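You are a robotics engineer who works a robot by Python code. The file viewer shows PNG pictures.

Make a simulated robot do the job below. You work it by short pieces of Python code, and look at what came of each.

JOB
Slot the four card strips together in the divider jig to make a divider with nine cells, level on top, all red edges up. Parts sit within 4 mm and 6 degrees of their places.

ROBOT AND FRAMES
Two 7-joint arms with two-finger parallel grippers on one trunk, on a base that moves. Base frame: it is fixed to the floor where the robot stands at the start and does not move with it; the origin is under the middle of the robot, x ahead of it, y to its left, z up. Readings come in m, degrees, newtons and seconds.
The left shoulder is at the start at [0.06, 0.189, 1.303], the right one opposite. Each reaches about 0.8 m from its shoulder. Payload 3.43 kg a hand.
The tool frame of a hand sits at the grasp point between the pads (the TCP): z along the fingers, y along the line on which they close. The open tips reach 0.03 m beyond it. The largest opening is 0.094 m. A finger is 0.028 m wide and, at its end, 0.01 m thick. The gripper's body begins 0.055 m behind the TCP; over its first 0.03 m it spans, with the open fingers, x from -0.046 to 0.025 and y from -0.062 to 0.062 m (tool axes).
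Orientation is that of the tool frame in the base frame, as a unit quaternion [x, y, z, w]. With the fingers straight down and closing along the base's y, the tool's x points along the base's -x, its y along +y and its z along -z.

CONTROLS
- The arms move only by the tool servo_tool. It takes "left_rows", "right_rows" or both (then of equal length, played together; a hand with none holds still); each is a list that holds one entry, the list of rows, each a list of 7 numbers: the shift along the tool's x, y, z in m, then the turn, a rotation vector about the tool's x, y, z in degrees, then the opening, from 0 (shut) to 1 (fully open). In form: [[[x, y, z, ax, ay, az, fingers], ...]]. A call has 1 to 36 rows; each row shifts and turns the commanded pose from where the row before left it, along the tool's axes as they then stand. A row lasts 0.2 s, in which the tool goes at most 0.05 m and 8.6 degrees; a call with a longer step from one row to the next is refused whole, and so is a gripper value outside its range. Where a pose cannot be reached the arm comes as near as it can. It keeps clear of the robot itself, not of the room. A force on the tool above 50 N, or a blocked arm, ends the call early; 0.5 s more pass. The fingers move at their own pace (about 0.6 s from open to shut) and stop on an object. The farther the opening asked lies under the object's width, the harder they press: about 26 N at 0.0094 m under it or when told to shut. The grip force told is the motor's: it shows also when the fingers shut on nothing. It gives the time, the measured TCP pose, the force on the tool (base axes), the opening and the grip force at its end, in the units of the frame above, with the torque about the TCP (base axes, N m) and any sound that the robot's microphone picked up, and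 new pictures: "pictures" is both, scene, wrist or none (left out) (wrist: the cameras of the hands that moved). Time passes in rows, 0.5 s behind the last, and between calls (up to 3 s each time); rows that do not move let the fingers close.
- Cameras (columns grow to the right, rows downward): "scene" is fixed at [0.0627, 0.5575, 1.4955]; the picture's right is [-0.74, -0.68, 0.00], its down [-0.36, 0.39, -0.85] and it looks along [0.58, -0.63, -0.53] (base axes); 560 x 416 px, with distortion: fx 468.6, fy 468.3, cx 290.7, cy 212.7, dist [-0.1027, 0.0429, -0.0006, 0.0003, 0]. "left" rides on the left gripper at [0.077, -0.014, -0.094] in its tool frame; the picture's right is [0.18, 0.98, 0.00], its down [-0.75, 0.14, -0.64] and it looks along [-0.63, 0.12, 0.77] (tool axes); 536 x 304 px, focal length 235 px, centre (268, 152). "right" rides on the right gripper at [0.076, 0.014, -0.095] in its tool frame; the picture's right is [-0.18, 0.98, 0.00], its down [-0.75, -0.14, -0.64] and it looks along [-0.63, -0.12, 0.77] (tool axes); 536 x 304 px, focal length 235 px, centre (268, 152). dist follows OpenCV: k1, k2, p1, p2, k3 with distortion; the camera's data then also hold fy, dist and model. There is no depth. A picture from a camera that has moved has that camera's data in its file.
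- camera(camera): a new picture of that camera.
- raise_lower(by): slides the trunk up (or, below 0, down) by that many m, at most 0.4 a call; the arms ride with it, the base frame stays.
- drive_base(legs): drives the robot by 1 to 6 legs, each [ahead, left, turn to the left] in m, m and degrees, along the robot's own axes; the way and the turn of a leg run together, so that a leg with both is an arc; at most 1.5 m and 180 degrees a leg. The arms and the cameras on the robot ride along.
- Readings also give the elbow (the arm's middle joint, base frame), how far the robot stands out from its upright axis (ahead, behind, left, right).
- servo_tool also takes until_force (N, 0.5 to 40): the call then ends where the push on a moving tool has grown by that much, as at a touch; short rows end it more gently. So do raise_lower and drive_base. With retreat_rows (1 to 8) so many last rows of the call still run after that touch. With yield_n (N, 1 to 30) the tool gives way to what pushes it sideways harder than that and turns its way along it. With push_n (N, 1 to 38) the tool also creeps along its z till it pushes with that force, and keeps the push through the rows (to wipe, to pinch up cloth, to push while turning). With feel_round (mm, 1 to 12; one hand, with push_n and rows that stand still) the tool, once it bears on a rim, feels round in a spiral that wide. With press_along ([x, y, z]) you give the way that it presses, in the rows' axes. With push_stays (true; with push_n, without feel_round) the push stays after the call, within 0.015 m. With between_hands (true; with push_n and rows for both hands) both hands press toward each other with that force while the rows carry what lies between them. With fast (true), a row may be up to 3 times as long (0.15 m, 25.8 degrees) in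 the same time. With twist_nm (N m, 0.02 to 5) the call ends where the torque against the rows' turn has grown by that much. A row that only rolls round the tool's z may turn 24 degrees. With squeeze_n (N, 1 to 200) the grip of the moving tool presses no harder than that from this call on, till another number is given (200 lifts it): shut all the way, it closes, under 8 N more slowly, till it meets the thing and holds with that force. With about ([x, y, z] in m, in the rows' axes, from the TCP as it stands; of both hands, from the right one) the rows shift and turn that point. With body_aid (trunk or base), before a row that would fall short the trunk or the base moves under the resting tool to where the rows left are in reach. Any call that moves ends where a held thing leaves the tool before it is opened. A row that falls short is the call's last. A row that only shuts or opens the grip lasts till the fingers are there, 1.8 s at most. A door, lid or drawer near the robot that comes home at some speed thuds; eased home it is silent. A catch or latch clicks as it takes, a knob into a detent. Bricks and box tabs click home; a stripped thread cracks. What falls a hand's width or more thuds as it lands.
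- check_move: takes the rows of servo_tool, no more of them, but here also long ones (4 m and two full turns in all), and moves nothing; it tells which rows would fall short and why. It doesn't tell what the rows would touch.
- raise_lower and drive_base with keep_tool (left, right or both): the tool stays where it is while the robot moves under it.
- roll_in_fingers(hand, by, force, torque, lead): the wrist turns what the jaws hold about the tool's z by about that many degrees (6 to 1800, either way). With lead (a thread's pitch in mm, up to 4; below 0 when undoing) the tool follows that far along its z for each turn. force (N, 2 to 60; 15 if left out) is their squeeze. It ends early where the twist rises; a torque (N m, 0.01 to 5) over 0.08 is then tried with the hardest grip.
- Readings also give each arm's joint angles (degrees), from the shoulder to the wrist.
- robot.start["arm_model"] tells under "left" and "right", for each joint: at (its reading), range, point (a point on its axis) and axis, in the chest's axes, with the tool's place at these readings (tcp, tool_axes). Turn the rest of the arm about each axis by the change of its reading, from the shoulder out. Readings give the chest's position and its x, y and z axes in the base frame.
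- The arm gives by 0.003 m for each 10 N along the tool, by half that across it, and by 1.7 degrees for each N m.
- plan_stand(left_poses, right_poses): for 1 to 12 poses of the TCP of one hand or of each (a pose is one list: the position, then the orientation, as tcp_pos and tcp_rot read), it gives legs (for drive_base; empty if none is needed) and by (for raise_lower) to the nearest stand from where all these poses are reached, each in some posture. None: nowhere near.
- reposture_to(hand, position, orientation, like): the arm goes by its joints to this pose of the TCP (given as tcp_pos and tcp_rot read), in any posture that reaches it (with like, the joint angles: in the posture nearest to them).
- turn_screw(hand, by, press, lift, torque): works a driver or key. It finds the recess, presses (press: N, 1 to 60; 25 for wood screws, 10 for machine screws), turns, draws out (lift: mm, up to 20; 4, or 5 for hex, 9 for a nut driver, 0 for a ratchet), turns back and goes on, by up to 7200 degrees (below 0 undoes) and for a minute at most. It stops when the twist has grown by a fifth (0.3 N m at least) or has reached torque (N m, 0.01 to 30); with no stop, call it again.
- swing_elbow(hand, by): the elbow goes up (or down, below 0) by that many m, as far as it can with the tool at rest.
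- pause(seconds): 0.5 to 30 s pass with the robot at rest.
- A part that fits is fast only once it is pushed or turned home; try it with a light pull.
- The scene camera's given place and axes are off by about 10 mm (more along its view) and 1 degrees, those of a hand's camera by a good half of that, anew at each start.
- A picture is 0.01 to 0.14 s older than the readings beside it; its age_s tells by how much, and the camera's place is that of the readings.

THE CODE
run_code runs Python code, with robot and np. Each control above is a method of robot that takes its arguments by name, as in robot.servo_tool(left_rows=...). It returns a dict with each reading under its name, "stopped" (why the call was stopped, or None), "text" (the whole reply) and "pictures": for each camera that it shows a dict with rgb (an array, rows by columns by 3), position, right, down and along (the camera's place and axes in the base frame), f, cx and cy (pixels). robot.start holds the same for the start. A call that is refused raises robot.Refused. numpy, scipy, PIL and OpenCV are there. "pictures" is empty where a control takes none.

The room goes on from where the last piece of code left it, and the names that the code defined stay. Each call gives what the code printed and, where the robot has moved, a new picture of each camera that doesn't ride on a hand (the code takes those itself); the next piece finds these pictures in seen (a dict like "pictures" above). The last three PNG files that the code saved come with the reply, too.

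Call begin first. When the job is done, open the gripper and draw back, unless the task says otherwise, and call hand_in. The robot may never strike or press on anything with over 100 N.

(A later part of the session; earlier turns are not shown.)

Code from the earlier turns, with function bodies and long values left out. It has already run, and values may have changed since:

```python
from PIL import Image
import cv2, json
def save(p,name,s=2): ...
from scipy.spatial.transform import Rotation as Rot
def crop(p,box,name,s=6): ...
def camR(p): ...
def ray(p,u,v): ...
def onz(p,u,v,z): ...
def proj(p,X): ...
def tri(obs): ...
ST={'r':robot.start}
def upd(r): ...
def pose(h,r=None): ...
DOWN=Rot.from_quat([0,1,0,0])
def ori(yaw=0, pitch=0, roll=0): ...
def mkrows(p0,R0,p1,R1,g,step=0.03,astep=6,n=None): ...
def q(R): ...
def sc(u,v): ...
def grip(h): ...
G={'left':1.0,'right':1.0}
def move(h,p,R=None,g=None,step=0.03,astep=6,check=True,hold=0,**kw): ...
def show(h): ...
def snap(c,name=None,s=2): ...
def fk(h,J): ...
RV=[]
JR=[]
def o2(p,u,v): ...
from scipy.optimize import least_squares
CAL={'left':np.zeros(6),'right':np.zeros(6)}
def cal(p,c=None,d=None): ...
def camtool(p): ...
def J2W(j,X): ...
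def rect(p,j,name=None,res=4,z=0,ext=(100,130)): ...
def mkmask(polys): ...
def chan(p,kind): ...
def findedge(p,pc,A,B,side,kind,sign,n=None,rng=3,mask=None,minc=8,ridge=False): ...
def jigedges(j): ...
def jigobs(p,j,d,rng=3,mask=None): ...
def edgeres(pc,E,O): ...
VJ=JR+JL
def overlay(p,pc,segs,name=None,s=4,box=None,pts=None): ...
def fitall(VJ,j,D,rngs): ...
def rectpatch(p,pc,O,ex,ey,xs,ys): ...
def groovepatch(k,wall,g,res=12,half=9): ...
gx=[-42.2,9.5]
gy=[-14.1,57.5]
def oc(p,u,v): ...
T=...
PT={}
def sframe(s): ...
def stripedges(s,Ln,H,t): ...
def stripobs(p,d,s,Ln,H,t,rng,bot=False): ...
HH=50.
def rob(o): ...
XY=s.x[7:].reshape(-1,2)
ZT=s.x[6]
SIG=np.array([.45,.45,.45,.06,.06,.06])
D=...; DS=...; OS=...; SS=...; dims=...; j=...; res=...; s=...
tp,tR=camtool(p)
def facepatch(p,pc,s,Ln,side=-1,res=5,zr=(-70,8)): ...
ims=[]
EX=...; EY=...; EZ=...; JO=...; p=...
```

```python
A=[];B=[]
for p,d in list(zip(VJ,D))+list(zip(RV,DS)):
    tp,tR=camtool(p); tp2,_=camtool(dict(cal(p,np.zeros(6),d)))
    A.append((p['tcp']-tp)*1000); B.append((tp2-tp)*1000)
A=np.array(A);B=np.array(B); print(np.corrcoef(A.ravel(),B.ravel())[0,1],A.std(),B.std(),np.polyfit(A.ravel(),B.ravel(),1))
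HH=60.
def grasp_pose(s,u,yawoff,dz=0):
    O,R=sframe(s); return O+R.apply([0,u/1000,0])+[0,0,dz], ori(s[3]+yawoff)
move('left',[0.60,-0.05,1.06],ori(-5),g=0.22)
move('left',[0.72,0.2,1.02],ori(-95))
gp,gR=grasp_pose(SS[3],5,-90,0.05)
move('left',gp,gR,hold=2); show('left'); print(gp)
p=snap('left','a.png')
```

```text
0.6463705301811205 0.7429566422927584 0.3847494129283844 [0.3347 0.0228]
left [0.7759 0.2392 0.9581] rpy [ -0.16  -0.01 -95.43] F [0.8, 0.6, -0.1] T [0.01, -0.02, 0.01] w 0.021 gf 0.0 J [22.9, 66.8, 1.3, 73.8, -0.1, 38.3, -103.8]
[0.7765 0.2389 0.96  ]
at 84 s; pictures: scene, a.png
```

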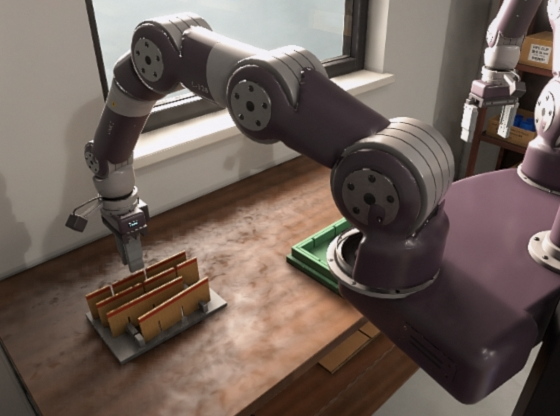

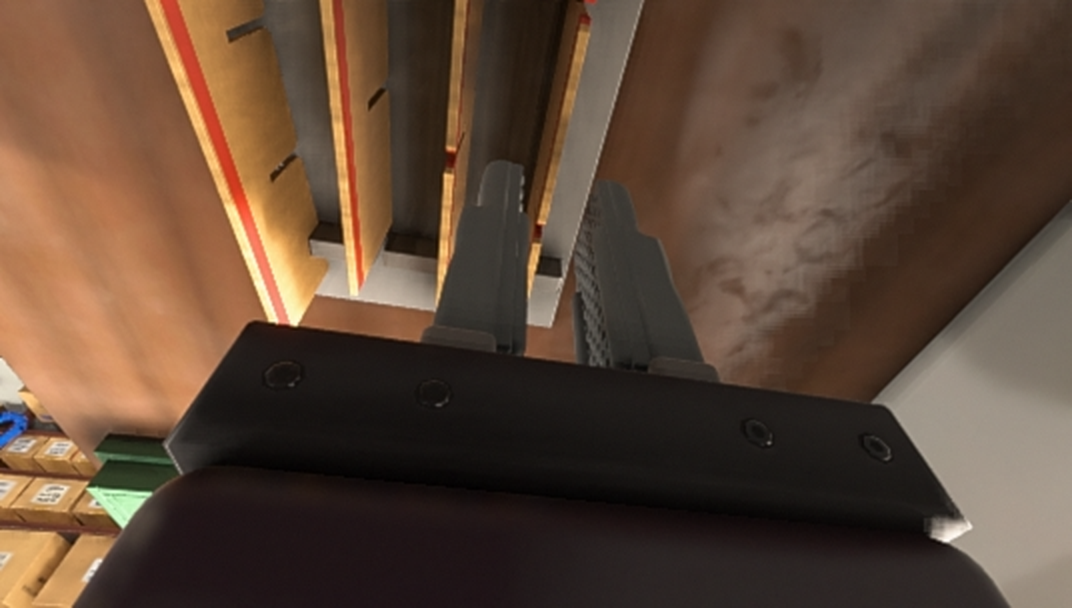

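```python
BODY={'left':[(0,608),(100,470),(160,430),(240,314),(895,396),(980,525),(1072,608)],'right':[(0,608),(160,565),(230,442),(860,374),(948,520),(1072,608)]}
def hullmask(m,pc,X):
    X=X[(X-pc['position'])@pc['along']>0.005]
    uv=np.clip(proj(pc,X),-2000,2000).astype(np.int32); cv2.fillConvexPoly(m,cv2.convexHull(uv),1)
def boxpts(x,y,z): return np.array([[a,b,c] for a in x for b in y for c in z])/1000
def handmask(p):
    m=mkmask([BODY[p['cam']]]); tp,tR=camtool(p); pc=cal(p); w=p['w']*500
    for sg in (1,-1):
        hullmask(m,pc,tp+tR.apply(boxpts((-16,16),(sg*(w-1.5),sg*(w+12.5)),(-55,32))))
        hullmask(m,pc,tp+tR.apply(boxpts((-17,17),(sg*(w-1.5),sg*(w+19)),(-55,10))))
    return m
_snap=snap
def snap(c,name=None,s=2):
    p=_snap(c,name,s)
    if c!='scene': p['w']=ST['r'][c+'_gripper_width']; p['mask']=handmask(p)
    return p
def stripobs(p,d,s,Ln,H,t,rng,bot=False,mask=None):
    pc=cal(p,None,d); O=[]; mask=p.get('mask') if mask is None else mask
    for i,(typ,A,B,nn) in enumerate(stripedges(s,Ln,H,t)):
        f=[]
        if typ=='top': f=findedge(p,pc,A,B,nn,'g',-1,rng=rng,minc=30,mask=mask)
        elif typ=='tend': f=findedge(p,pc,A,B,nn,'g',-1,n=1,rng=rng+1,minc=20,mask=mask); f=f*4
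        if len(f)>2: O.append((i,np.array([x[0] for x in f]),np.array([x[1] for x in f]),np.array([x[2] for x in f])))
    return O
def prior_d(p):
    tp,tR=camtool(p); return np.r_[camR(p)@((p['tcp']-tp)*500),0,0,0]
def toolpose(p,d): return camtool(cal(p,np.zeros(6),d))
SIG2=np.array([.4,.4,.4,.06,.06,.06])
def loc_rack(p,ks,name=None):
    d0=prior_d(p); d=d0.copy()
    ES=[stripedges(SS[k],dims[k//2],HH,dims[2]) for k in ks]
    for rng in [2.5,1.5]:
        O4=[stripobs(p,d,SS[k],dims[k//2],HH,dims[2],rng) for k in ks]
        s=least_squares(lambda d:np.r_[rob(np.concatenate([edgeres(cal(p,None,d),E,O) for E,O in zip(ES,O4)])/0.7),(d-d0)/SIG2],d); d=s.x
    print('d',d.round(2),'prior',d0[:3].round(2),[[round(float(np.median(edgeres(cal(p,None,d),E,[o]))),2) for o in O] for E,O in zip(ES,O4)])
    if name:
        segs=[e[1:3] for E in ES for e in E[:4]]
        for k in ks:
            O,R=sframe(SS[k])
            for u in SLOT[k]: segs.append((O+R.apply([-.004,u/1000,0 if k>1 else -.03]),O+R.apply([.004,u/1000,0 if k>1 else -.03]),(0,255,255)))
        overlay(p,cal(p,None,d),segs,name,4,(60,0,400,190))
    return d
SLOT=[(-9.6,42.2),(-9.6,42.2),(-57.6,14.0),(-14.0,57.6)]
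def instrip(s,tp,tR):
    O,R=sframe(s); return R.inv().apply(tp-O)*1000
def rpy(R): return (R*DOWN.inv()).as_euler('xyz',degrees=True)
p=snap('left'); d=loc_rack(p,[0,1,2,3],'a.png'); tp,tR=toolpose(p,d); print(instrip(SS[3],tp,tR),rpy(tR))
```

```text
d [-0.87 -0.03  0.62  0.   -0.05 -0.02] prior [-0.39 -0.01  0.79] [[-0.46, -0.18], [0.18, 0.04, -2.4], [0.56, 0.12], [0.15, 0.35]]
[-0.8906  5.7886 48.832 ] [ -0.3057   0.0791 -95.4458]
at 84 s; pictures: a.png
```

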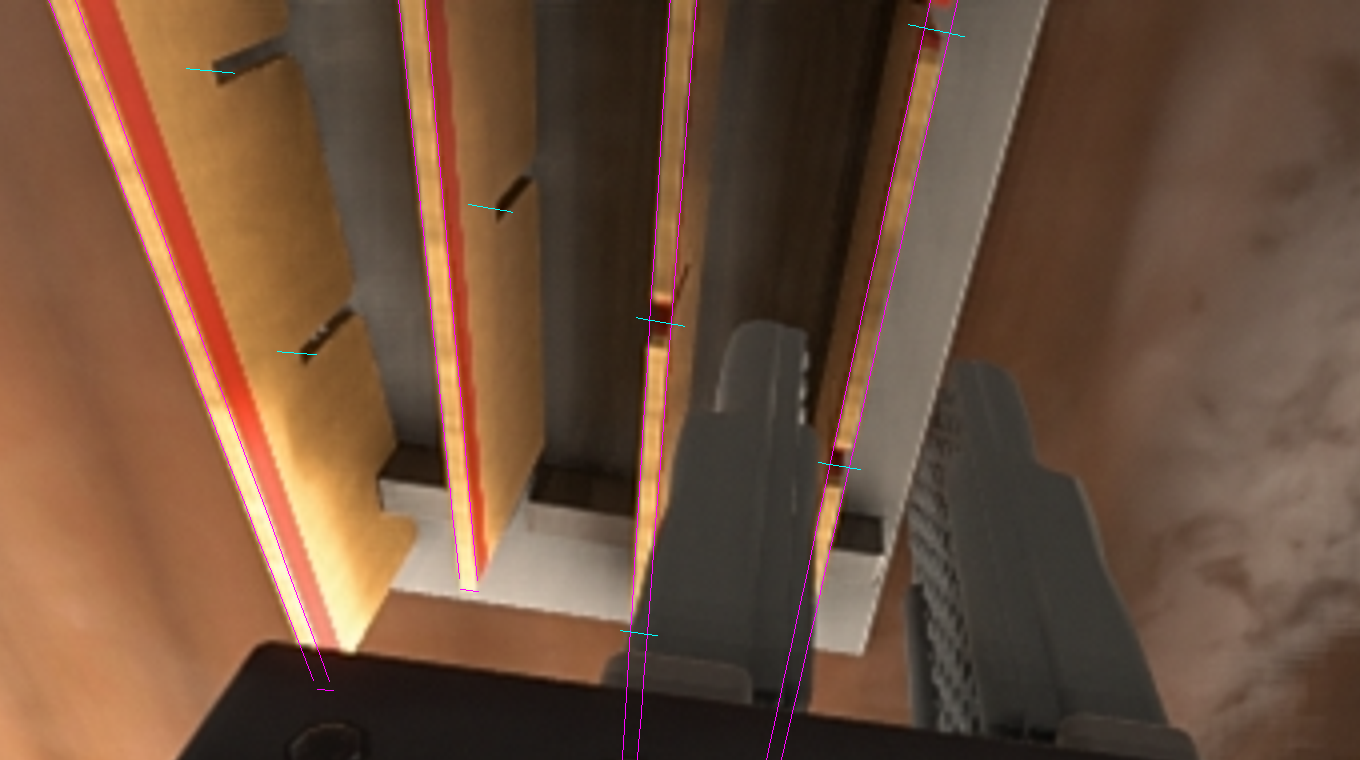

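```python
def rel(h,dp=(0,0,0),dr=(0,0,0),g=None,step=0.01,astep=3,hold=0,R0=None,**kw):
    """dp mm, dr deg (rotation vector), both in base axes, from the commanded pose"""
    if R0 is None: R0=pose(h)[1]
    if g is None: g=G[h]
    G[h]=g
    rows=mkrows(np.zeros(3),R0,np.array(dp,float)/1000,Rot.from_rotvec(dr,degrees=True)*R0,g,step,astep)+[[0,0,0,0,0,0,float(g)]]*hold
    r=upd(robot.servo_tool(**{h+'_rows':[rows]},**kw))
    if r['stopped']: print('STOPPED',r['stopped'])
    for l in r['text'].split('\n'):
        if 'sound' in l or 'heard' in l or 'microph' in l: print(l)
    return r
def err(tp,tR,gp,gR): return (gp-tp)*1000,(gR*tR.inv()).as_rotvec(degrees=True)
gp,gR=grasp_pose(SS[3],5,-90,-0.003)
dp,dr=err(tp,tR,gp,gR); print(dp,dr)
rel('left',[dp[0],dp[1],-10],dr); rel('left',[0,0,dp[2]+10],until_force=5,hold=2); show('left')
p=snap('left'); d=loc_rack(p,[0,1,2,3],'a.png'); tp,tR=toolpose(p,d); print(instrip(SS[3],tp,tR),rpy(tR))
```

```text
[  0.8163  -0.8652 -51.832 ] [-0.107  -0.2971  0.3013]
left [0.776  0.2376 0.9085] rpy [  0.09  -0.24 -95.35] F [-0.3, -0.3, 0.5] T [0.0, -0.02, 0.02] w 0.021 gf 0.1 J [22.8, 73.9, 2.1, 68.4, 0.6, 35.4, -104.2]
d [-0.56  0.23  0.27 -0.01 -0.01 -0.01] prior [-0.72  0.08  0.27] [[-1.4, -0.37], [0.22, 0.1], [0.74, 0.21], [0.09, 0.35]]
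[ 0.4723  3.8827 -1.23  ] [  0.0932  -0.2979 -95.3848]
at 87 s; pictures: scene, a.png
```

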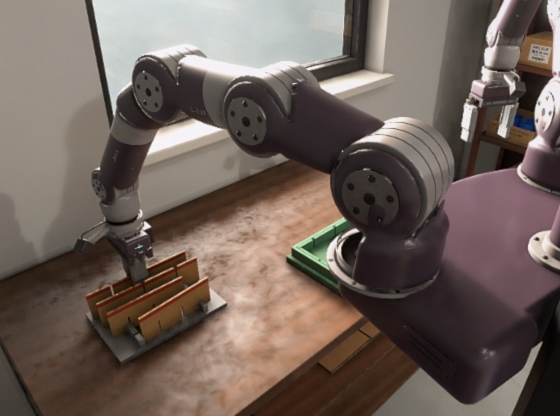

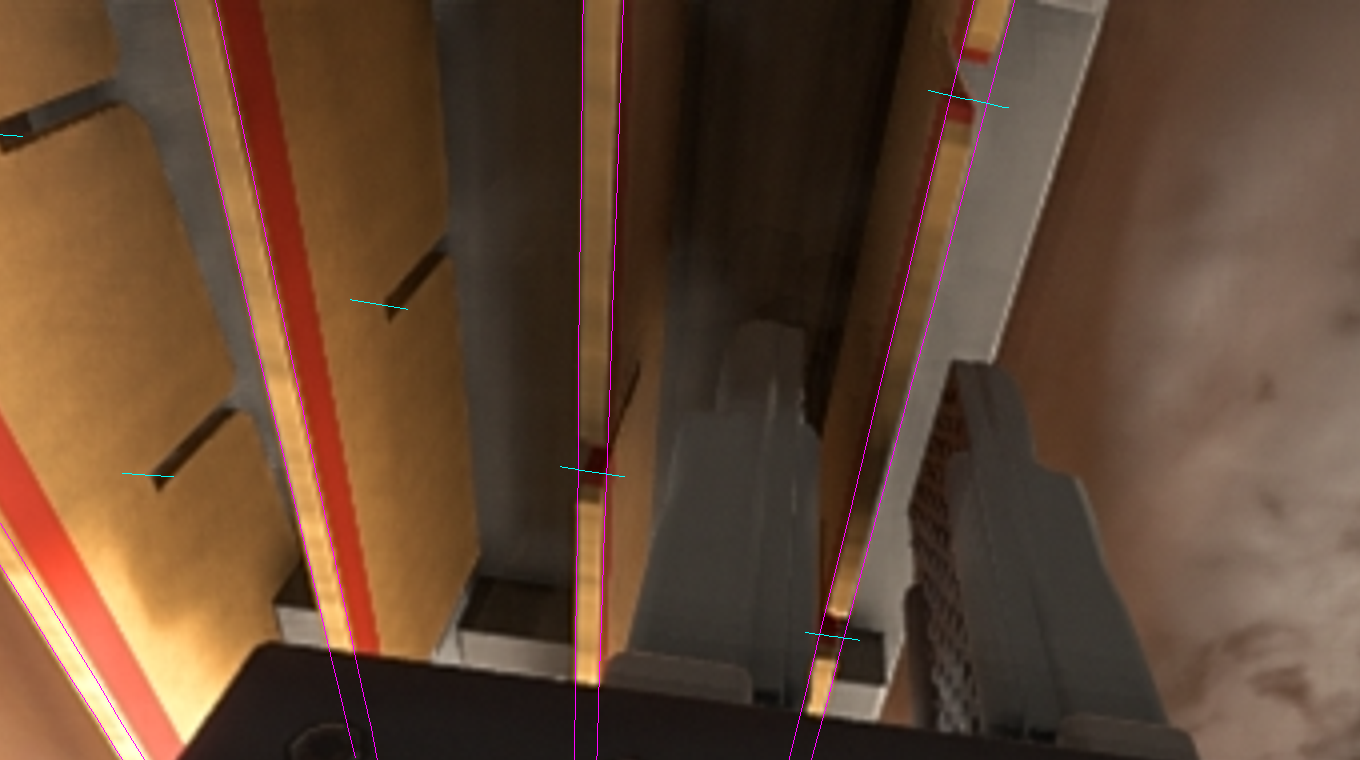

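```python
rel('left',[-0.3,0,0],g=0.10,hold=1)
rel('left',g=0.0,hold=4); show('left')
p=snap('left'); d=loc_rack(p,[1,2]); tp,tR=toolpose(p,d); print(instrip(SS[3],tp,tR),rpy(tR)); GR4=(p,d,tp,tR)
rel('left',[0,0,25],until_force=8); show('left')
rel('left',[0,0,75],step=0.015,hold=2); show('left')
p=snap('left','a.png')
```

```text
left [0.7755 0.2377 0.9088] rpy [  0.4    0.1  -95.27] F [0.5, 0.4, 1.1] T [-0.1, 0.0, 0.05] w 0.0064 gf 25.3 J [22.7, 73.5, 2.4, 69.0, 0.1, 34.6, -103.7]
d [-0.65  0.18  1.14 -0.    0.01  0.01] prior [-0.91  0.2   1.05] [[0.11, 0.17], [0.39, 0.44]]
[ 0.1778  4.6625 -0.5855] [  0.4539   0.1094 -95.2688]
left [0.776  0.2374 0.9323] rpy [  0.49   0.02 -95.43] F [-0.1, -0.3, 0.3] T [-0.01, -0.01, 0.03] w 0.0064 gf 25.7 J [22.6, 69.7, 2.4, 71.5, 0.0, 35.8, -103.5]
left [0.7733 0.2383 1.0084] rpy [  0.25  -0.07 -95.35] F [0.4, 0.1, 0.4] T [-0.02, 0.02, 0.01] w 0.0064 gf 25.6 J [22.9, 59.5, 1.6, 77.3, 0.4, 41.4, -104.1]
at 93 s; pictures: scene, a.png
```

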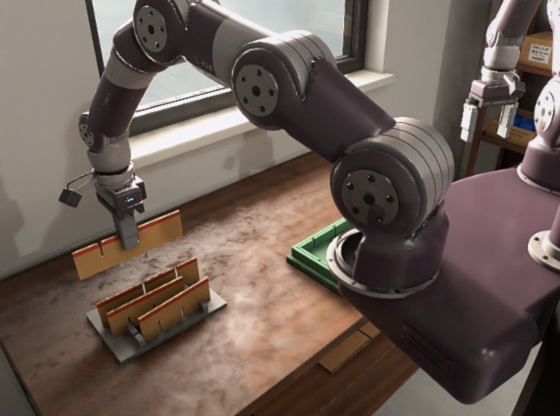

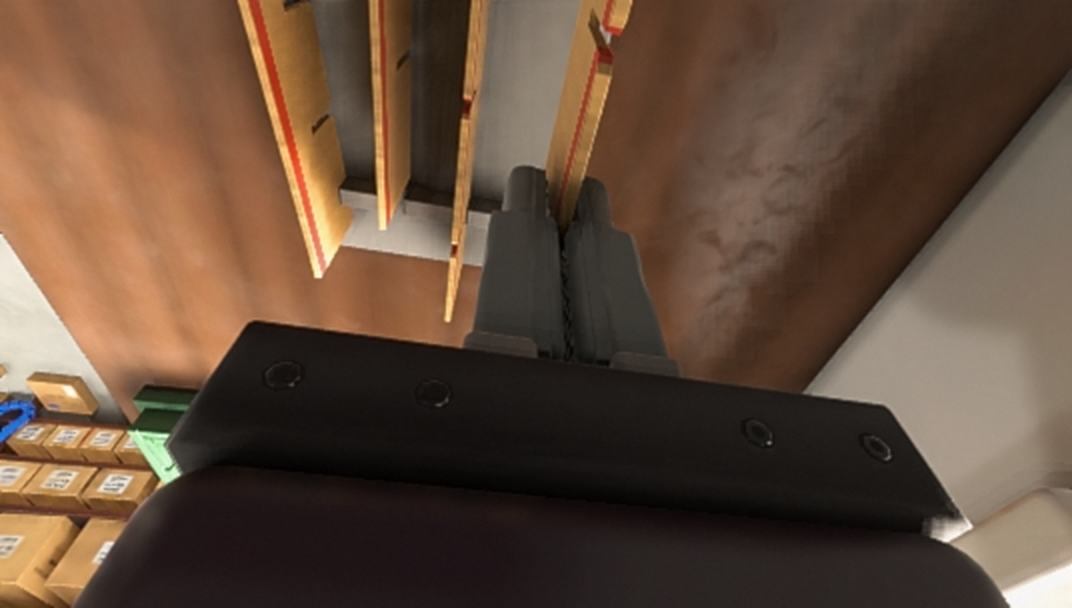

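```python
JO=j[:3]/1000; RJ=Rot.from_euler('z',j[3],degrees=True); EX,EY,EZ=RJ.apply(np.eye(3))
# strip in the tool frame
def inhand(s,tp,tR):
    O,R=sframe(s); return tR.inv().apply(O-tp),tR.inv()*R
HO,HR=inhand(SS[3],GR4[2],GR4[3]); print(HO*1000,HR.as_euler('xyz',degrees=True))
tgt=JO+EX*gx[1]/1000+EY*0.0047+[0,0,0.060+0.015]
move('left',[0.66,0.05,1.02],ori(-93.4))
move('left',[tgt[0],tgt[1],1.0],ori(-93.38))
move('left',tgt,ori(-93.38),step=0.015,hold=2); show('left')
move('right',[0.42,-0.42,1.06],ori(40,-10),g=0.0)
r=move('right',[0.455,-0.305,0.99],ori(58,-33),hold=2); show('right')
pl=snap('left','a.png'); pr=snap('right','b.png')
```

```text
[-4.6618 -0.1629 -0.5957] [179.8916  -0.4542  89.8755]
left [ 0.552  -0.1663  0.9596] rpy [  0.32   0.17 -93.56] F [0.1, 1.1, 0.0] T [-0.01, 0.01, -0.02] w 0.0064 gf 25.7 J [-36.4, 52.3, 13.0, 90.2, -0.9, 24.3, -41.9]
right [ 0.4537 -0.303   0.9915] rpy [  0.06 -33.13  58.14] F [-0.6, 0.4, -0.6] T [-0.05, 0.0, -0.02] w 0.0 gf 20.1 J [29.1, 15.8, 59.8, 94.3, 64.6, 36.3, -163.3]
at 104 s; pictures: scene, a.png, b.png
```

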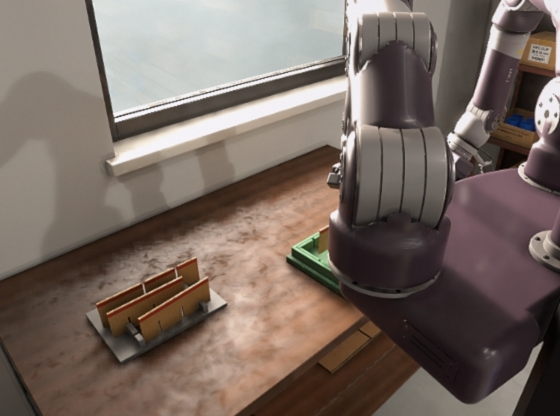

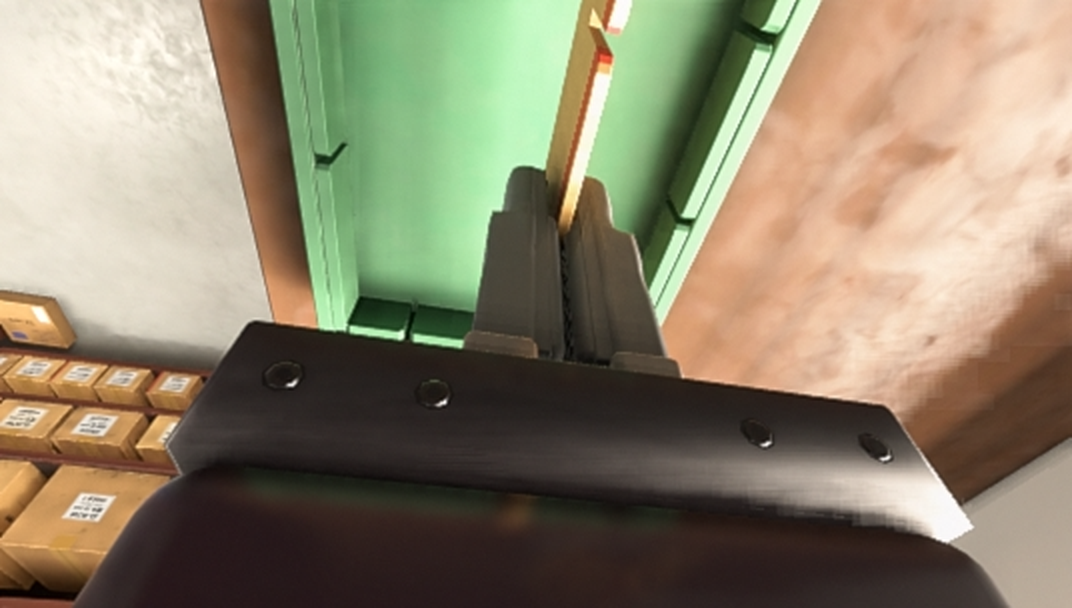

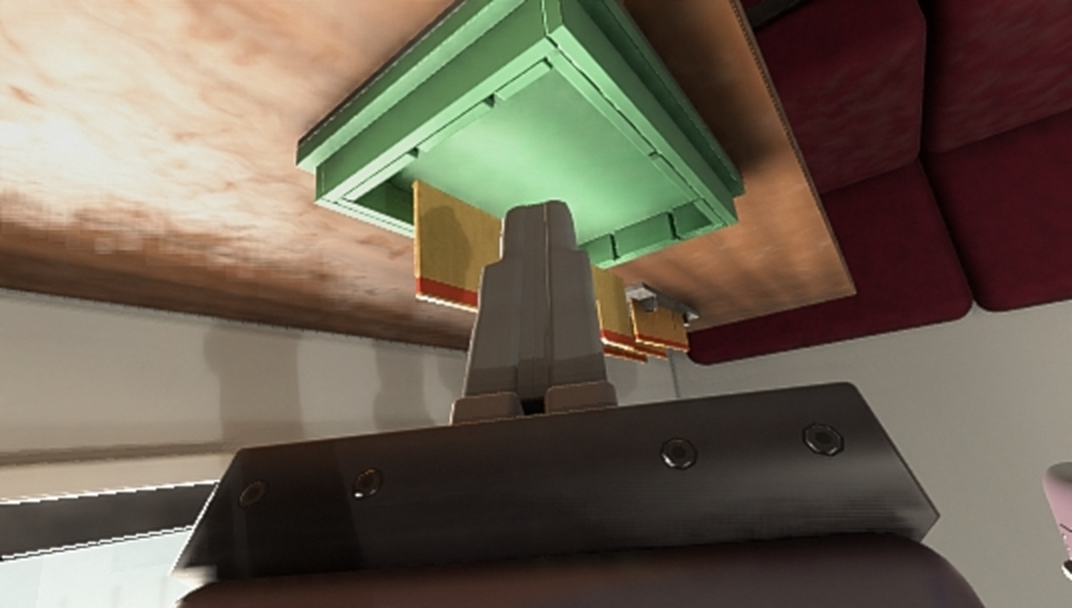

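```python
LEN=[156.0,156.0,215.5,215.5]; TH=3.0
PLACED=[]   # (s,Ln) of strips in the jig
def s_from(O,R):
    e=R.as_euler('ZYX',degrees=True); return np.r_[O*1000,e]
def stripbox(s,Ln,m=2.):
    O,R=sframe(s); return O+R.apply(boxpts((-1.5-m,1.5+m),(-Ln/2-m,Ln/2+m),(-HH-m,m)))
def lefthand_hull(m,pc,tp,tR):
    hullmask(m,pc,tp+tR.apply(boxpts((-17,17),(-24,24),(-55,33))))
    hullmask(m,pc,tp+tR.apply(boxpts((-48,28),(-65,65),(-120,-53))))
def heldedges(s,Ln,cpos):
    O,R=sframe(s); W=lambda *a:O+R.apply(np.array(a)/1000); E=[]; t=TH
    c=R.inv().apply(cpos-O)*1000; sg=1 if c[0]>0 else -1
    tt=3.5
    for s2 in (1,-1): E.append(('top',W(s2*tt/2,-Ln/2+3,0),W(s2*tt/2,Ln/2-3,0),R.apply([s2,0,0])))
    E.append(('bot',W(sg*t/2,-Ln/2+3,-HH),W(sg*t/2,Ln/2-3,-HH),R.apply([0,0,-1])))
    for e in (1,-1):
        if e*c[1]>Ln/2: E.append(('end',W(-sg*t/2,e*Ln/2,-3),W(-sg*t/2,e*Ln/2,-HH+1),R.apply([-sg*0.7,e*0.0,0])))
        else: E.append(('end',W(sg*t/2,e*Ln/2,-3),W(sg*t/2,e*Ln/2,-HH+1),R.apply([0,e,0])))
    return E
def pack(i,f): return (i,np.array([x[0] for x in f]),np.array([x[1] for x in f]),np.array([x[2] for x in f]))
def heldobs(p,pc,s,Ln,rng,mask):
    O=[]
    for i,(typ,A,B,nn) in enumerate(heldedges(s,Ln,pc['position'])):
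        if typ=='top': f=findedge(p,pc,A,B,nn,'g',-1,rng=rng,minc=35,mask=mask) if p['cam']=='right' else []
        else: f=findedge(p,pc,A,B,nn,'gr',1,rng=rng,minc=25,mask=mask)
        if len(f)>2: O.append(pack(i,f))
    return O
def fit_held(pl,pr,Ln,name=None,verbose=True):
    dl0=prior_d(pl); dr0=prior_d(pr); x=np.r_[dl0,dr0,np.zeros(6)]
    def strip(x):
        tp,tR=toolpose(pl,x[:6]); return s_from(tp+tR.apply(HO+x[12:15]/1000),tR*Rot.from_rotvec(x[15:18],degrees=True)*HR)
    EJ=jigedges(j)
    for rng in [3,2,1.5]:
        s_=strip(x); OB=[]
        for p,d in ((pl,x[:6]),(pr,x[6:12])):
            pc=cal(p,None,d); m=p['mask'].copy()
            if p is pr: lefthand_hull(m,pc,*toolpose(pl,x[:6]))
            m2=m.copy(); hullmask(m2,pc,stripbox(s_,Ln))
            for a in PLACED: hullmask(m2,pc,stripbox(*a))
            OB.append((jigobs(p,j,d,min(rng,2),mask=m2),heldobs(p,pc,s_,Ln,rng,m)))
        def parts(x):
            s_=strip(x); o=[]
            for p,d,(Oj,Os) in zip((pl,pr),(x[:6],x[6:12]),OB):
                pc=cal(p,None,d); o+=[edgeres(pc,EJ,Oj),edgeres(pc,heldedges(s_,Ln,pc['position']),Os)]
            return o
        def res(x): return np.r_[rob(np.concatenate(parts(x))/0.6),(x[:6]-dl0)/[.5,.5,.5,.08,.08,.08],(x[6:12]-dr0)/[1,1,1,.15,.15,.15],x[12:]/[.6,.5,1,.4,.4,.3]]
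        s=least_squares(res,x); x=s.x
    s_=strip(x)
    if verbose:
        print('x',x.reshape(3,6).round(2))
        for p,d,(Oj,Os) in zip((pl,pr),(x[:6],x[6:12]),OB):
            pc=cal(p,None,d); print([(o[0],len(o[1]),round(float(np.median(edgeres(pc,EJ,[o]))),2)) for o in Oj],'|',[(o[0],len(o[1]),round(float(np.median(edgeres(pc,heldedges(s_,Ln,pc['position']),[o]))),2)) for o in Os])
    O,R=sframe(s_); ends=[RJ.inv().apply(O+R.apply([0,e*Ln/2000,-HH/1000])-JO)*1000 for e in (-1,1)]
    print('bottom ends in jig',np.round(ends,2).tolist(),'yaw,lean,pitch',(s_[3:]-[j[3],0,0]).round(2))
    if name:
        for p,d,(Oj,Os),nm in zip((pl,pr),(x[:6],x[6:12]),OB,name):
            pc=cal(p,None,d); segs=[e[1:3] for e in EJ]+[(*e[1:3],(0,0,255)) for e in heldedges(s_,Ln,pc['position'])]+groovesegs()
            overlay(p,pc,segs,nm,5,(125,0,420,190),np.vstack([o[2] for o in Oj+Os]))
    return s_,x
def groovesegs():
    S_=[]
    for sg in (1,-1):
        for g in gx: S_.append((*J2W(j,np.array([[g,sg*(j[5]-j[6]),0],[g,sg*(j[5]-j[7]),0]])),(255,0,0)))
        for g in gy: S_.append((*J2W(j,np.array([[sg*(j[4]-j[6]),g,0],[sg*(j[4]-j[7]),g,0]])),(255,0,0)))
    return S_
s_,x=fit_held(pl,pr,215.5,('a.png','b.png'))
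```

```text
x [[-1.57  0.74 -0.28 -0.04 -0.11 -0.04]
 [-0.56  0.8   1.4  -0.01 -0.03 -0.05]
 [ 0.32  0.64 -0.98 -0.48 -0.05  0.18]]
[(0, 32, 0.35), (1, 31, -0.29), (2, 29, -0.25), (3, 38, -0.13), (4, 39, 0.29), (5, 33, -0.13), (11, 9, 0.22)] | [(2, 13, 0.16)]
[(0, 8, 0.05), (1, 6, -0.16), (2, 5, 0.11), (4, 28, -0.03), (6, 14, -0.08), (8, 10, -0.08), (10, 32, -0.17)] | [(2, 6, 0.18), (4, 9, 0.05)]
bottom ends in jig [[10.31, -106.76, 15.6], [11.27, 108.74, 15.99]] yaw,lean,pitch [-0.26 -0.24  0.1 ]
at 104 s; pictures: a.png, b.png
```

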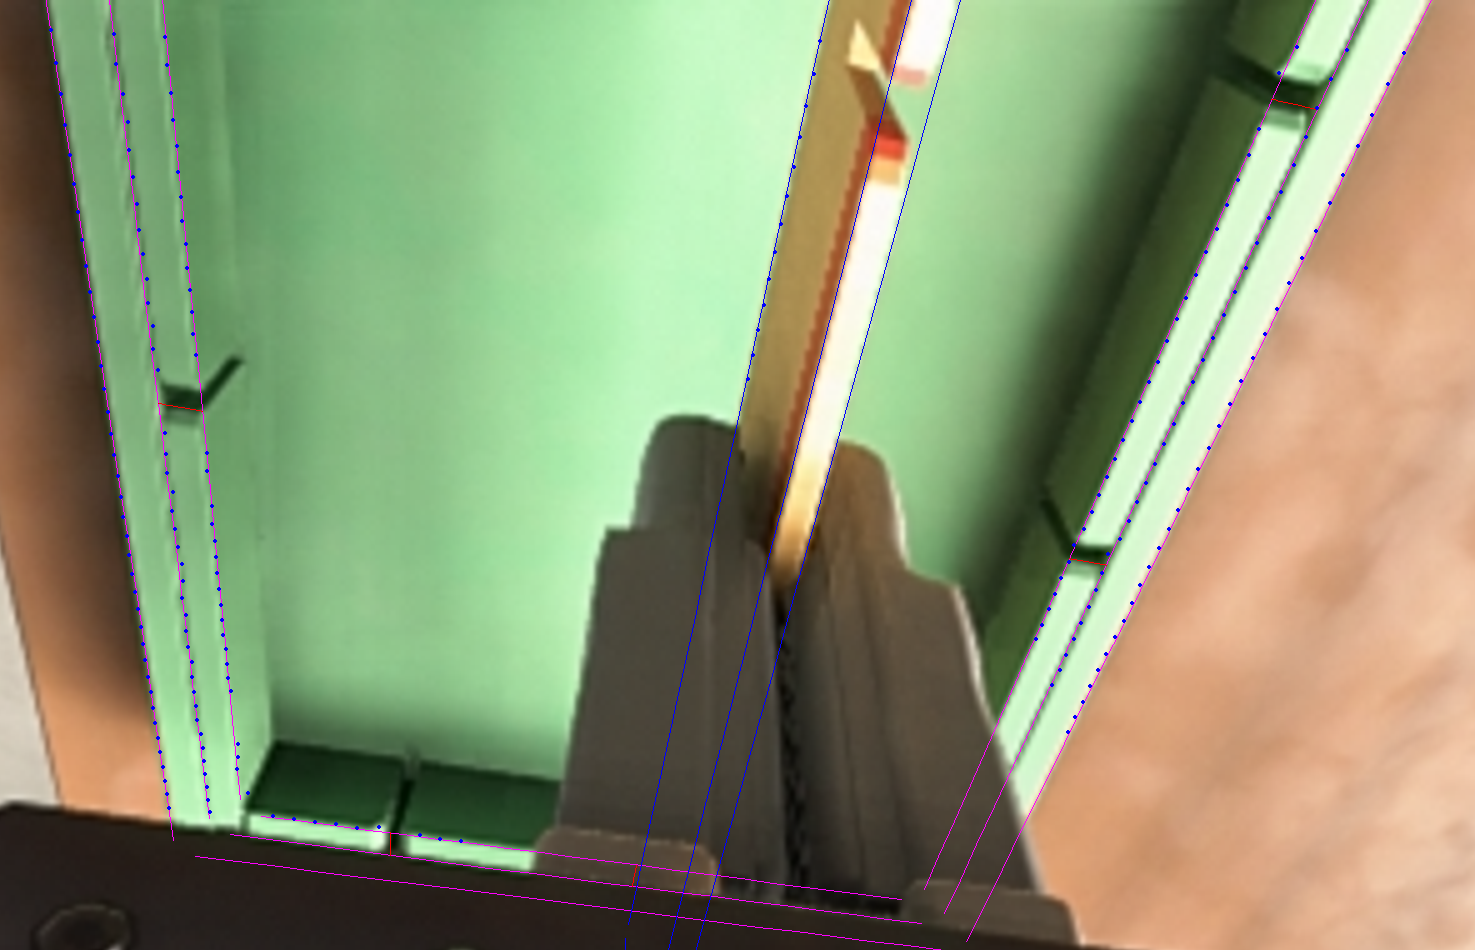

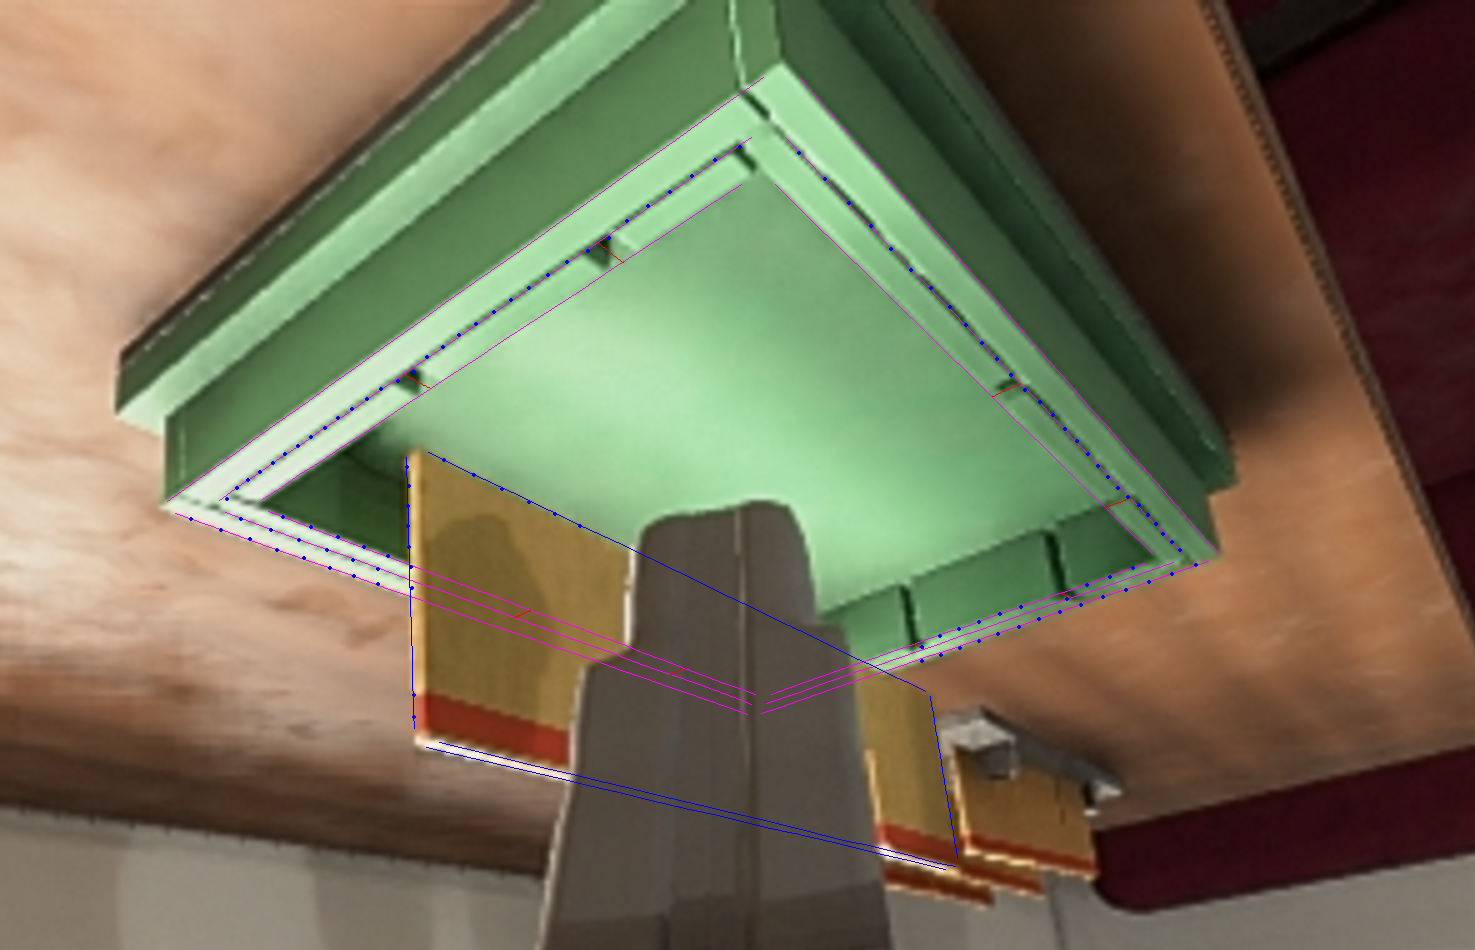

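```python
def jigobs(p,j,d,rng=3,mask=None):
    pc=cal(p,None,d); O=[]
    for i,(typ,A,B,nn) in enumerate(jigedges(j)):
        ins=(A-pc['position'])@nn/(pc['position'][2]-A[2])
        if typ=='out' and ins>0.42: f=findedge(p,pc,A,B,nn,'gr',-1,rng=rng,minc=20,mask=mask)
        elif typ=='out' and ins<-0.3: f=findedge(p,pc,A,B,nn,'lum',-1,rng=rng,minc=20,mask=mask)
        elif typ=='in' and ins>0.2: f=findedge(p,pc,A,B,nn,'lum',1,rng=rng,minc=20,mask=mask)
        elif typ=='seam': f=findedge(p,pc,A,B,nn,'lum',1,rng=min(rng,2),minc=5,ridge=True,mask=mask)
        else: f=[]
        if len(f)>2: O.append(pack(i,f))
    return O
def heldedges(s,Ln,cpos):
    O,R=sframe(s); W=lambda *a:O+R.apply(np.array(a)/1000); E=[]; t=TH
    c=R.inv().apply(cpos-O)*1000; sg=1 if c[0]>0 else -1
    for s2 in (1,-1): E.append(('topn' if s2==sg else 'topf',W(s2*t/2,-Ln/2+3,0),W(s2*t/2,Ln/2-3,0),R.apply([s2,0,0])))
    E.append(('bot',W(sg*t/2,-Ln/2+3,-HH),W(sg*t/2,Ln/2-3,-HH),R.apply([0,0,-1])))
    for e in (1,-1):
        if e*c[1]>Ln/2: E.append(('end',W(-sg*t/2,e*Ln/2,-3),W(-sg*t/2,e*Ln/2,-HH+1),R.apply([-sg*0.7,e*0.0,0])))
        else: E.append(('end',W(sg*t/2,e*Ln/2,-3),W(sg*t/2,e*Ln/2,-HH+1),R.apply([0,e,0])))
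    return E
def heldobs(p,pc,s,Ln,rng,mask):
    O=[]
    for i,(typ,A,B,nn) in enumerate(heldedges(s,Ln,pc['position'])):
        if typ=='topn': f=findedge(p,pc,A,B,nn,'g',-1,rng=rng,minc=35,mask=mask)
        elif typ=='topf': f=findedge(p,pc,A,B,nn,'gr',1,rng=rng,minc=15,mask=mask) if p['cam']=='left' else []
        else: f=findedge(p,pc,A,B,nn,'gr',1,rng=rng,minc=25,mask=mask)
        if len(f)>2: O.append(pack(i,f))
    return O
s_,x=fit_held(pl,pr,215.5)
def correct(s_,Ln,cx,cy,zb,yaw0,go=True,**kw):
    """bring the middle of the strip's lower edge to (cx,cy,zb) in the jig, level"""
    O,R=sframe(s_); tp,tR=toolpose(pl,x[:6])
    Rg=Rot.from_euler('z',j[3]+yaw0,degrees=True); Og=JO+RJ.apply([cx/1000,cy/1000,(zb+HH)/1000])
    Q=Rg*R.inv(); tg=Og+Q.apply(tp-O)
    dp,dr=(tg-tp)*1000,Q.as_rotvec(degrees=True); print('dp',dp.round(2),'dr',dr.round(2))
    if go: rel('left',dp,dr,R0=tR,step=0.005,hold=2,**kw)
correct(s_,215.5,gx[1],0,5,0); show('left')
pl=snap('left'); pr=snap('right'); s_,x=fit_held(pl,pr,215.5,('a.png','b.png'))
```

```text
x [[-1.57  0.72 -0.3  -0.04 -0.11 -0.04]
 [-0.28  1.01  1.19  0.02 -0.05 -0.04]
 [ 0.41  0.58 -0.95 -0.54 -0.02  0.16]]
[(0, 32, 0.36), (1, 31, -0.29), (2, 29, -0.25), (3, 38, -0.13), (4, 39, 0.3), (5, 33, -0.13), (11, 9, 0.25)] | [(0, 9, -0.51), (1, 8, -0.18), (2, 13, 0.19)]
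[(0, 8, 0.09), (1, 6, -0.12), (2, 5, 0.15), (3, 31, 0.15), (4, 28, -0.21), (6, 14, -0.13), (8, 10, -0.12), (9, 36, -0.04), (10, 32, -0.12)] | [(2, 6, 0.16), (4, 9, 0.09)]
bottom ends in jig [[10.35, -106.61, 15.51], [11.22, 108.89, 16.02]] yaw,lean,pitch [-0.23 -0.3   0.14]
dp [ -1.05  -0.95 -10.77] dr [-0.12  0.31  0.23]
left [ 0.5499 -0.169   0.9485] rpy [ -0.08  -0.08 -93.08] F [0.4, 0.3, -0.5] T [-0.02, -0.01, 0.0] w 0.0064 gf 26.3 J [-36.5, 53.9, 13.3, 89.2, 0.3, 23.6, -42.3]
x [[-1.52  0.31 -0.07 -0.01 -0.06 -0.05]
 [-0.17  1.15  1.19  0.02 -0.05 -0.04]
 [ 0.58  0.55 -1.24 -0.57 -0.01  0.15]]
[(0, 34, 0.4), (1, 33, -0.21), (2, 30, -0.2), (3, 36, -0.03), (4, 36, 0.36), (5, 37, -0.11)] | [(0, 8, -0.44), (1, 8, -0.18), (2, 13, 0.14)]
[(0, 8, 0.16), (1, 6, -0.12), (2, 4, 0.14), (3, 31, 0.14), (4, 28, -0.23), (6, 13, -0.07), (7, 4, -0.76), (8, 8, -0.24), (9, 36, -0.05), (10, 32, -0.13)] | [(1, 3, -0.41), (2, 8, 0.4), (4, 11, 0.15)]
bottom ends in jig [[9.5, -108.43, 5.39], [8.74, 107.06, 5.23]] yaw,lean,pitch [ 0.2   0.   -0.04]
at 105 s; pictures: scene, a.png, b.png
```

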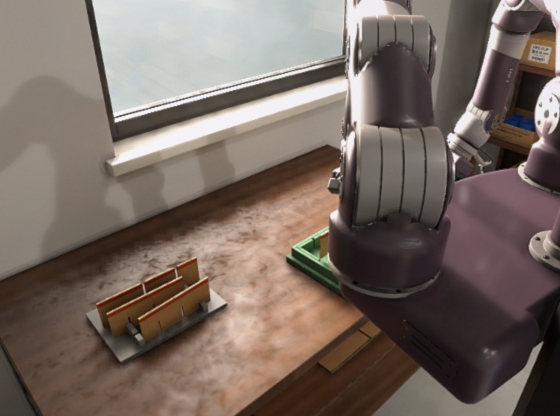

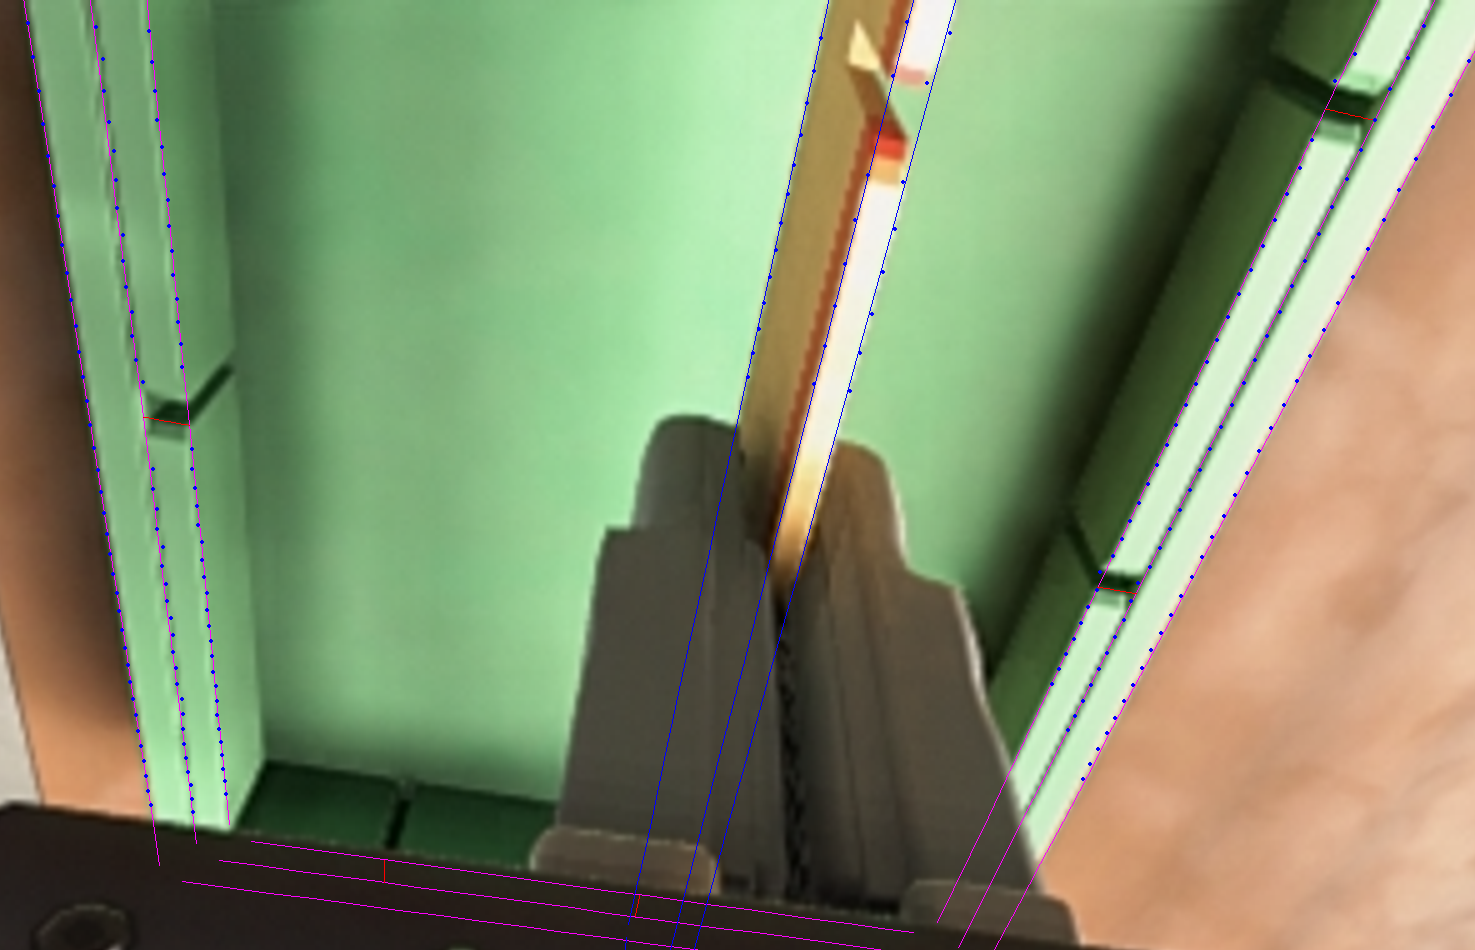

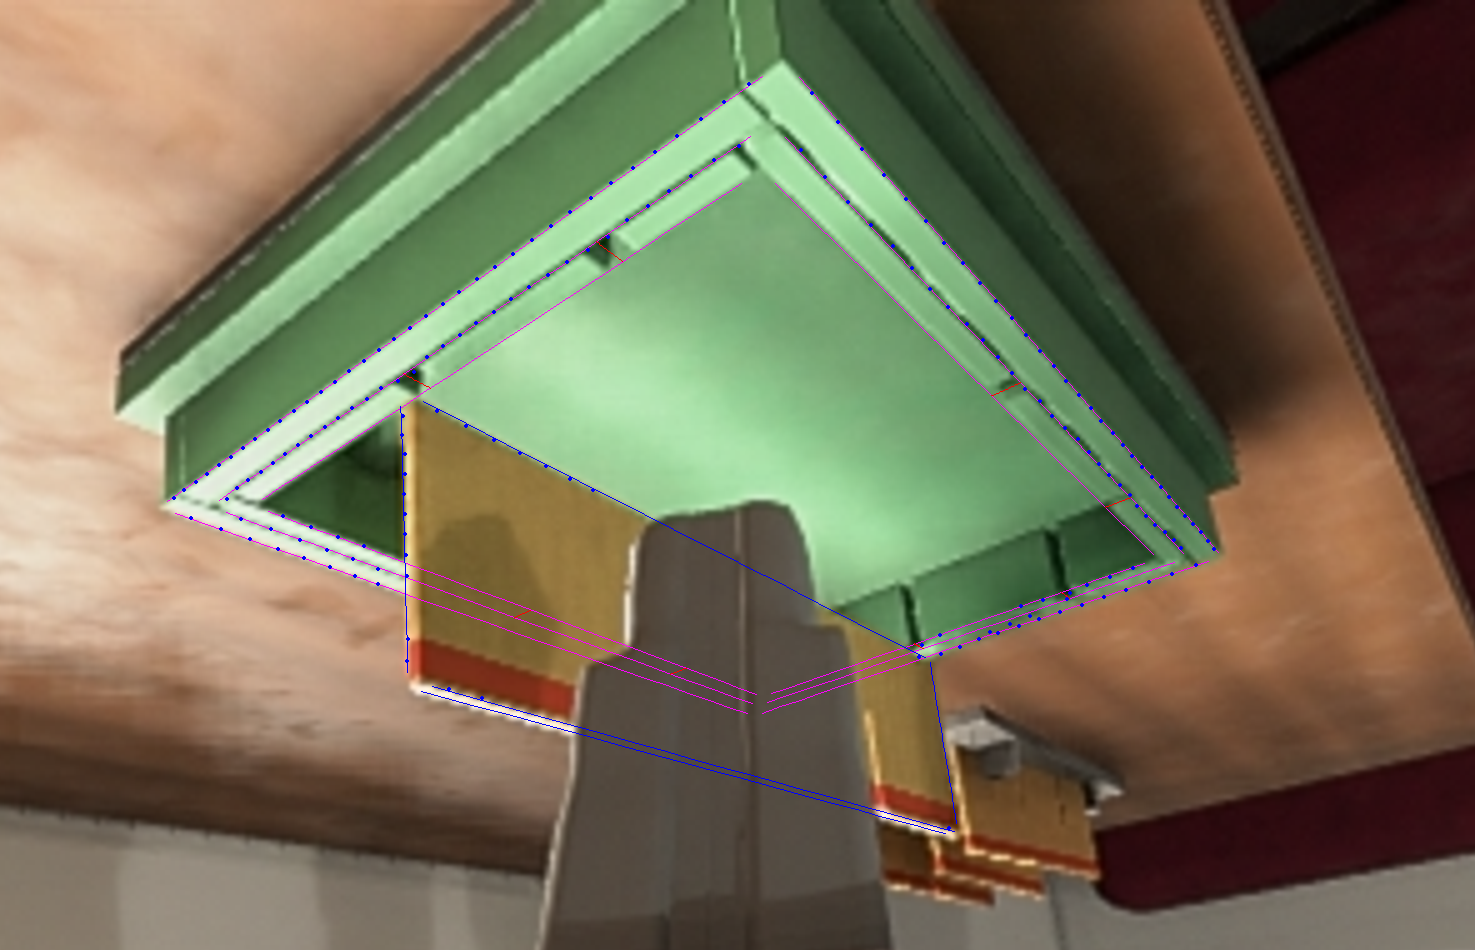

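```python
def look(Ln,names=None,verbose=False):
    global pl,pr,s_,x
    pl=snap('left'); pr=snap('right'); s_,x=fit_held(pl,pr,Ln,names,verbose); return s_
correct(s_,215.5,gx[1],0,2.5,0,until_force=4); show('left')
look(215.5)
```

```text
dp [ 0.43  0.62 -2.81] dr [ 0.04 -0.   -0.2 ]
left [ 0.551  -0.1662  0.946 ] rpy [ -0.08  -0.08 -93.08] F [0.0, -1.2, -0.6] T [0.02, -0.02, 0.04] w 0.0064 gf 26.0 J [-36.4, 54.2, 13.5, 89.1, 0.3, 23.1, -42.5]
bottom ends in jig [[9.94, -106.72, 1.92], [8.71, 108.78, 1.62]] yaw,lean,pitch [ 0.33  0.02 -0.08]
at 105 s; pictures: scene
```

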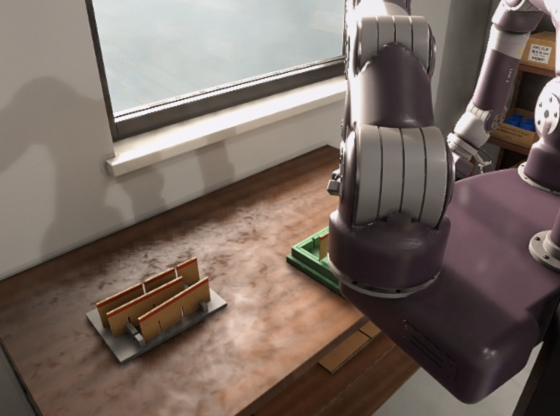

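```python
print(ST['r']['time'])
rel('left',[0.1,-0.7,0],[0,0,-0.3],hold=3); show('left'); look(215.5)
r=upd(robot.pause(seconds=1)); show('left'); look(215.5)
```

```text
105.4
left [ 0.5504 -0.1675  0.9456] rpy [ -0.24  -0.09 -93.4 ] F [0.5, 0.0, 0.0] T [0.01, -0.03, -0.03] w 0.0064 gf 26.2 J [-36.4, 54.4, 13.3, 88.7, 0.2, 23.5, -42.9]
bottom ends in jig [[9.37, -108.2, 2.36], [10.33, 107.29, 2.08]] yaw,lean,pitch [-0.26  0.12 -0.08]
left [ 0.5504 -0.1675  0.9456] rpy [ -0.25   0.07 -93.4 ] F [0.1, 0.0, -0.1] T [-0.03, -0.04, 0.03] w 0.0064 gf 26.3 J [-36.4, 54.5, 13.3, 88.7, 0.2, 23.5, -42.9]
bottom ends in jig [[9.4, -108.23, 2.32], [10.38, 107.27, 2.07]] yaw,lean,pitch [-0.26  0.1  -0.06]
at 107 s; pictures: scene
```

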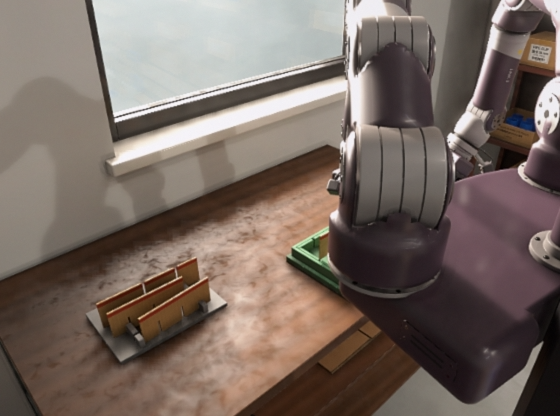

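```python
r=rel('left',[-0.2,0.2,-8],[0,0,0.1],step=0.001,until_force=3); show('left'); look(215.5,('a.png','b.png'))
```

```text
left [ 0.5508 -0.1681  0.9372] rpy [ -0.08   0.08 -93.4 ] F [0.1, 0.6, 0.1] T [-0.01, -0.01, 0.05] w 0.0064 gf 25.7 J [-36.5, 55.5, 13.6, 88.1, 0.2, 22.8, -42.7]
bottom ends in jig [[9.16, -108.46, -5.8], [9.92, 107.04, -5.96]] yaw,lean,pitch [-0.2  -0.28 -0.04]
at 110 s; pictures: scene, a.png, b.png
```

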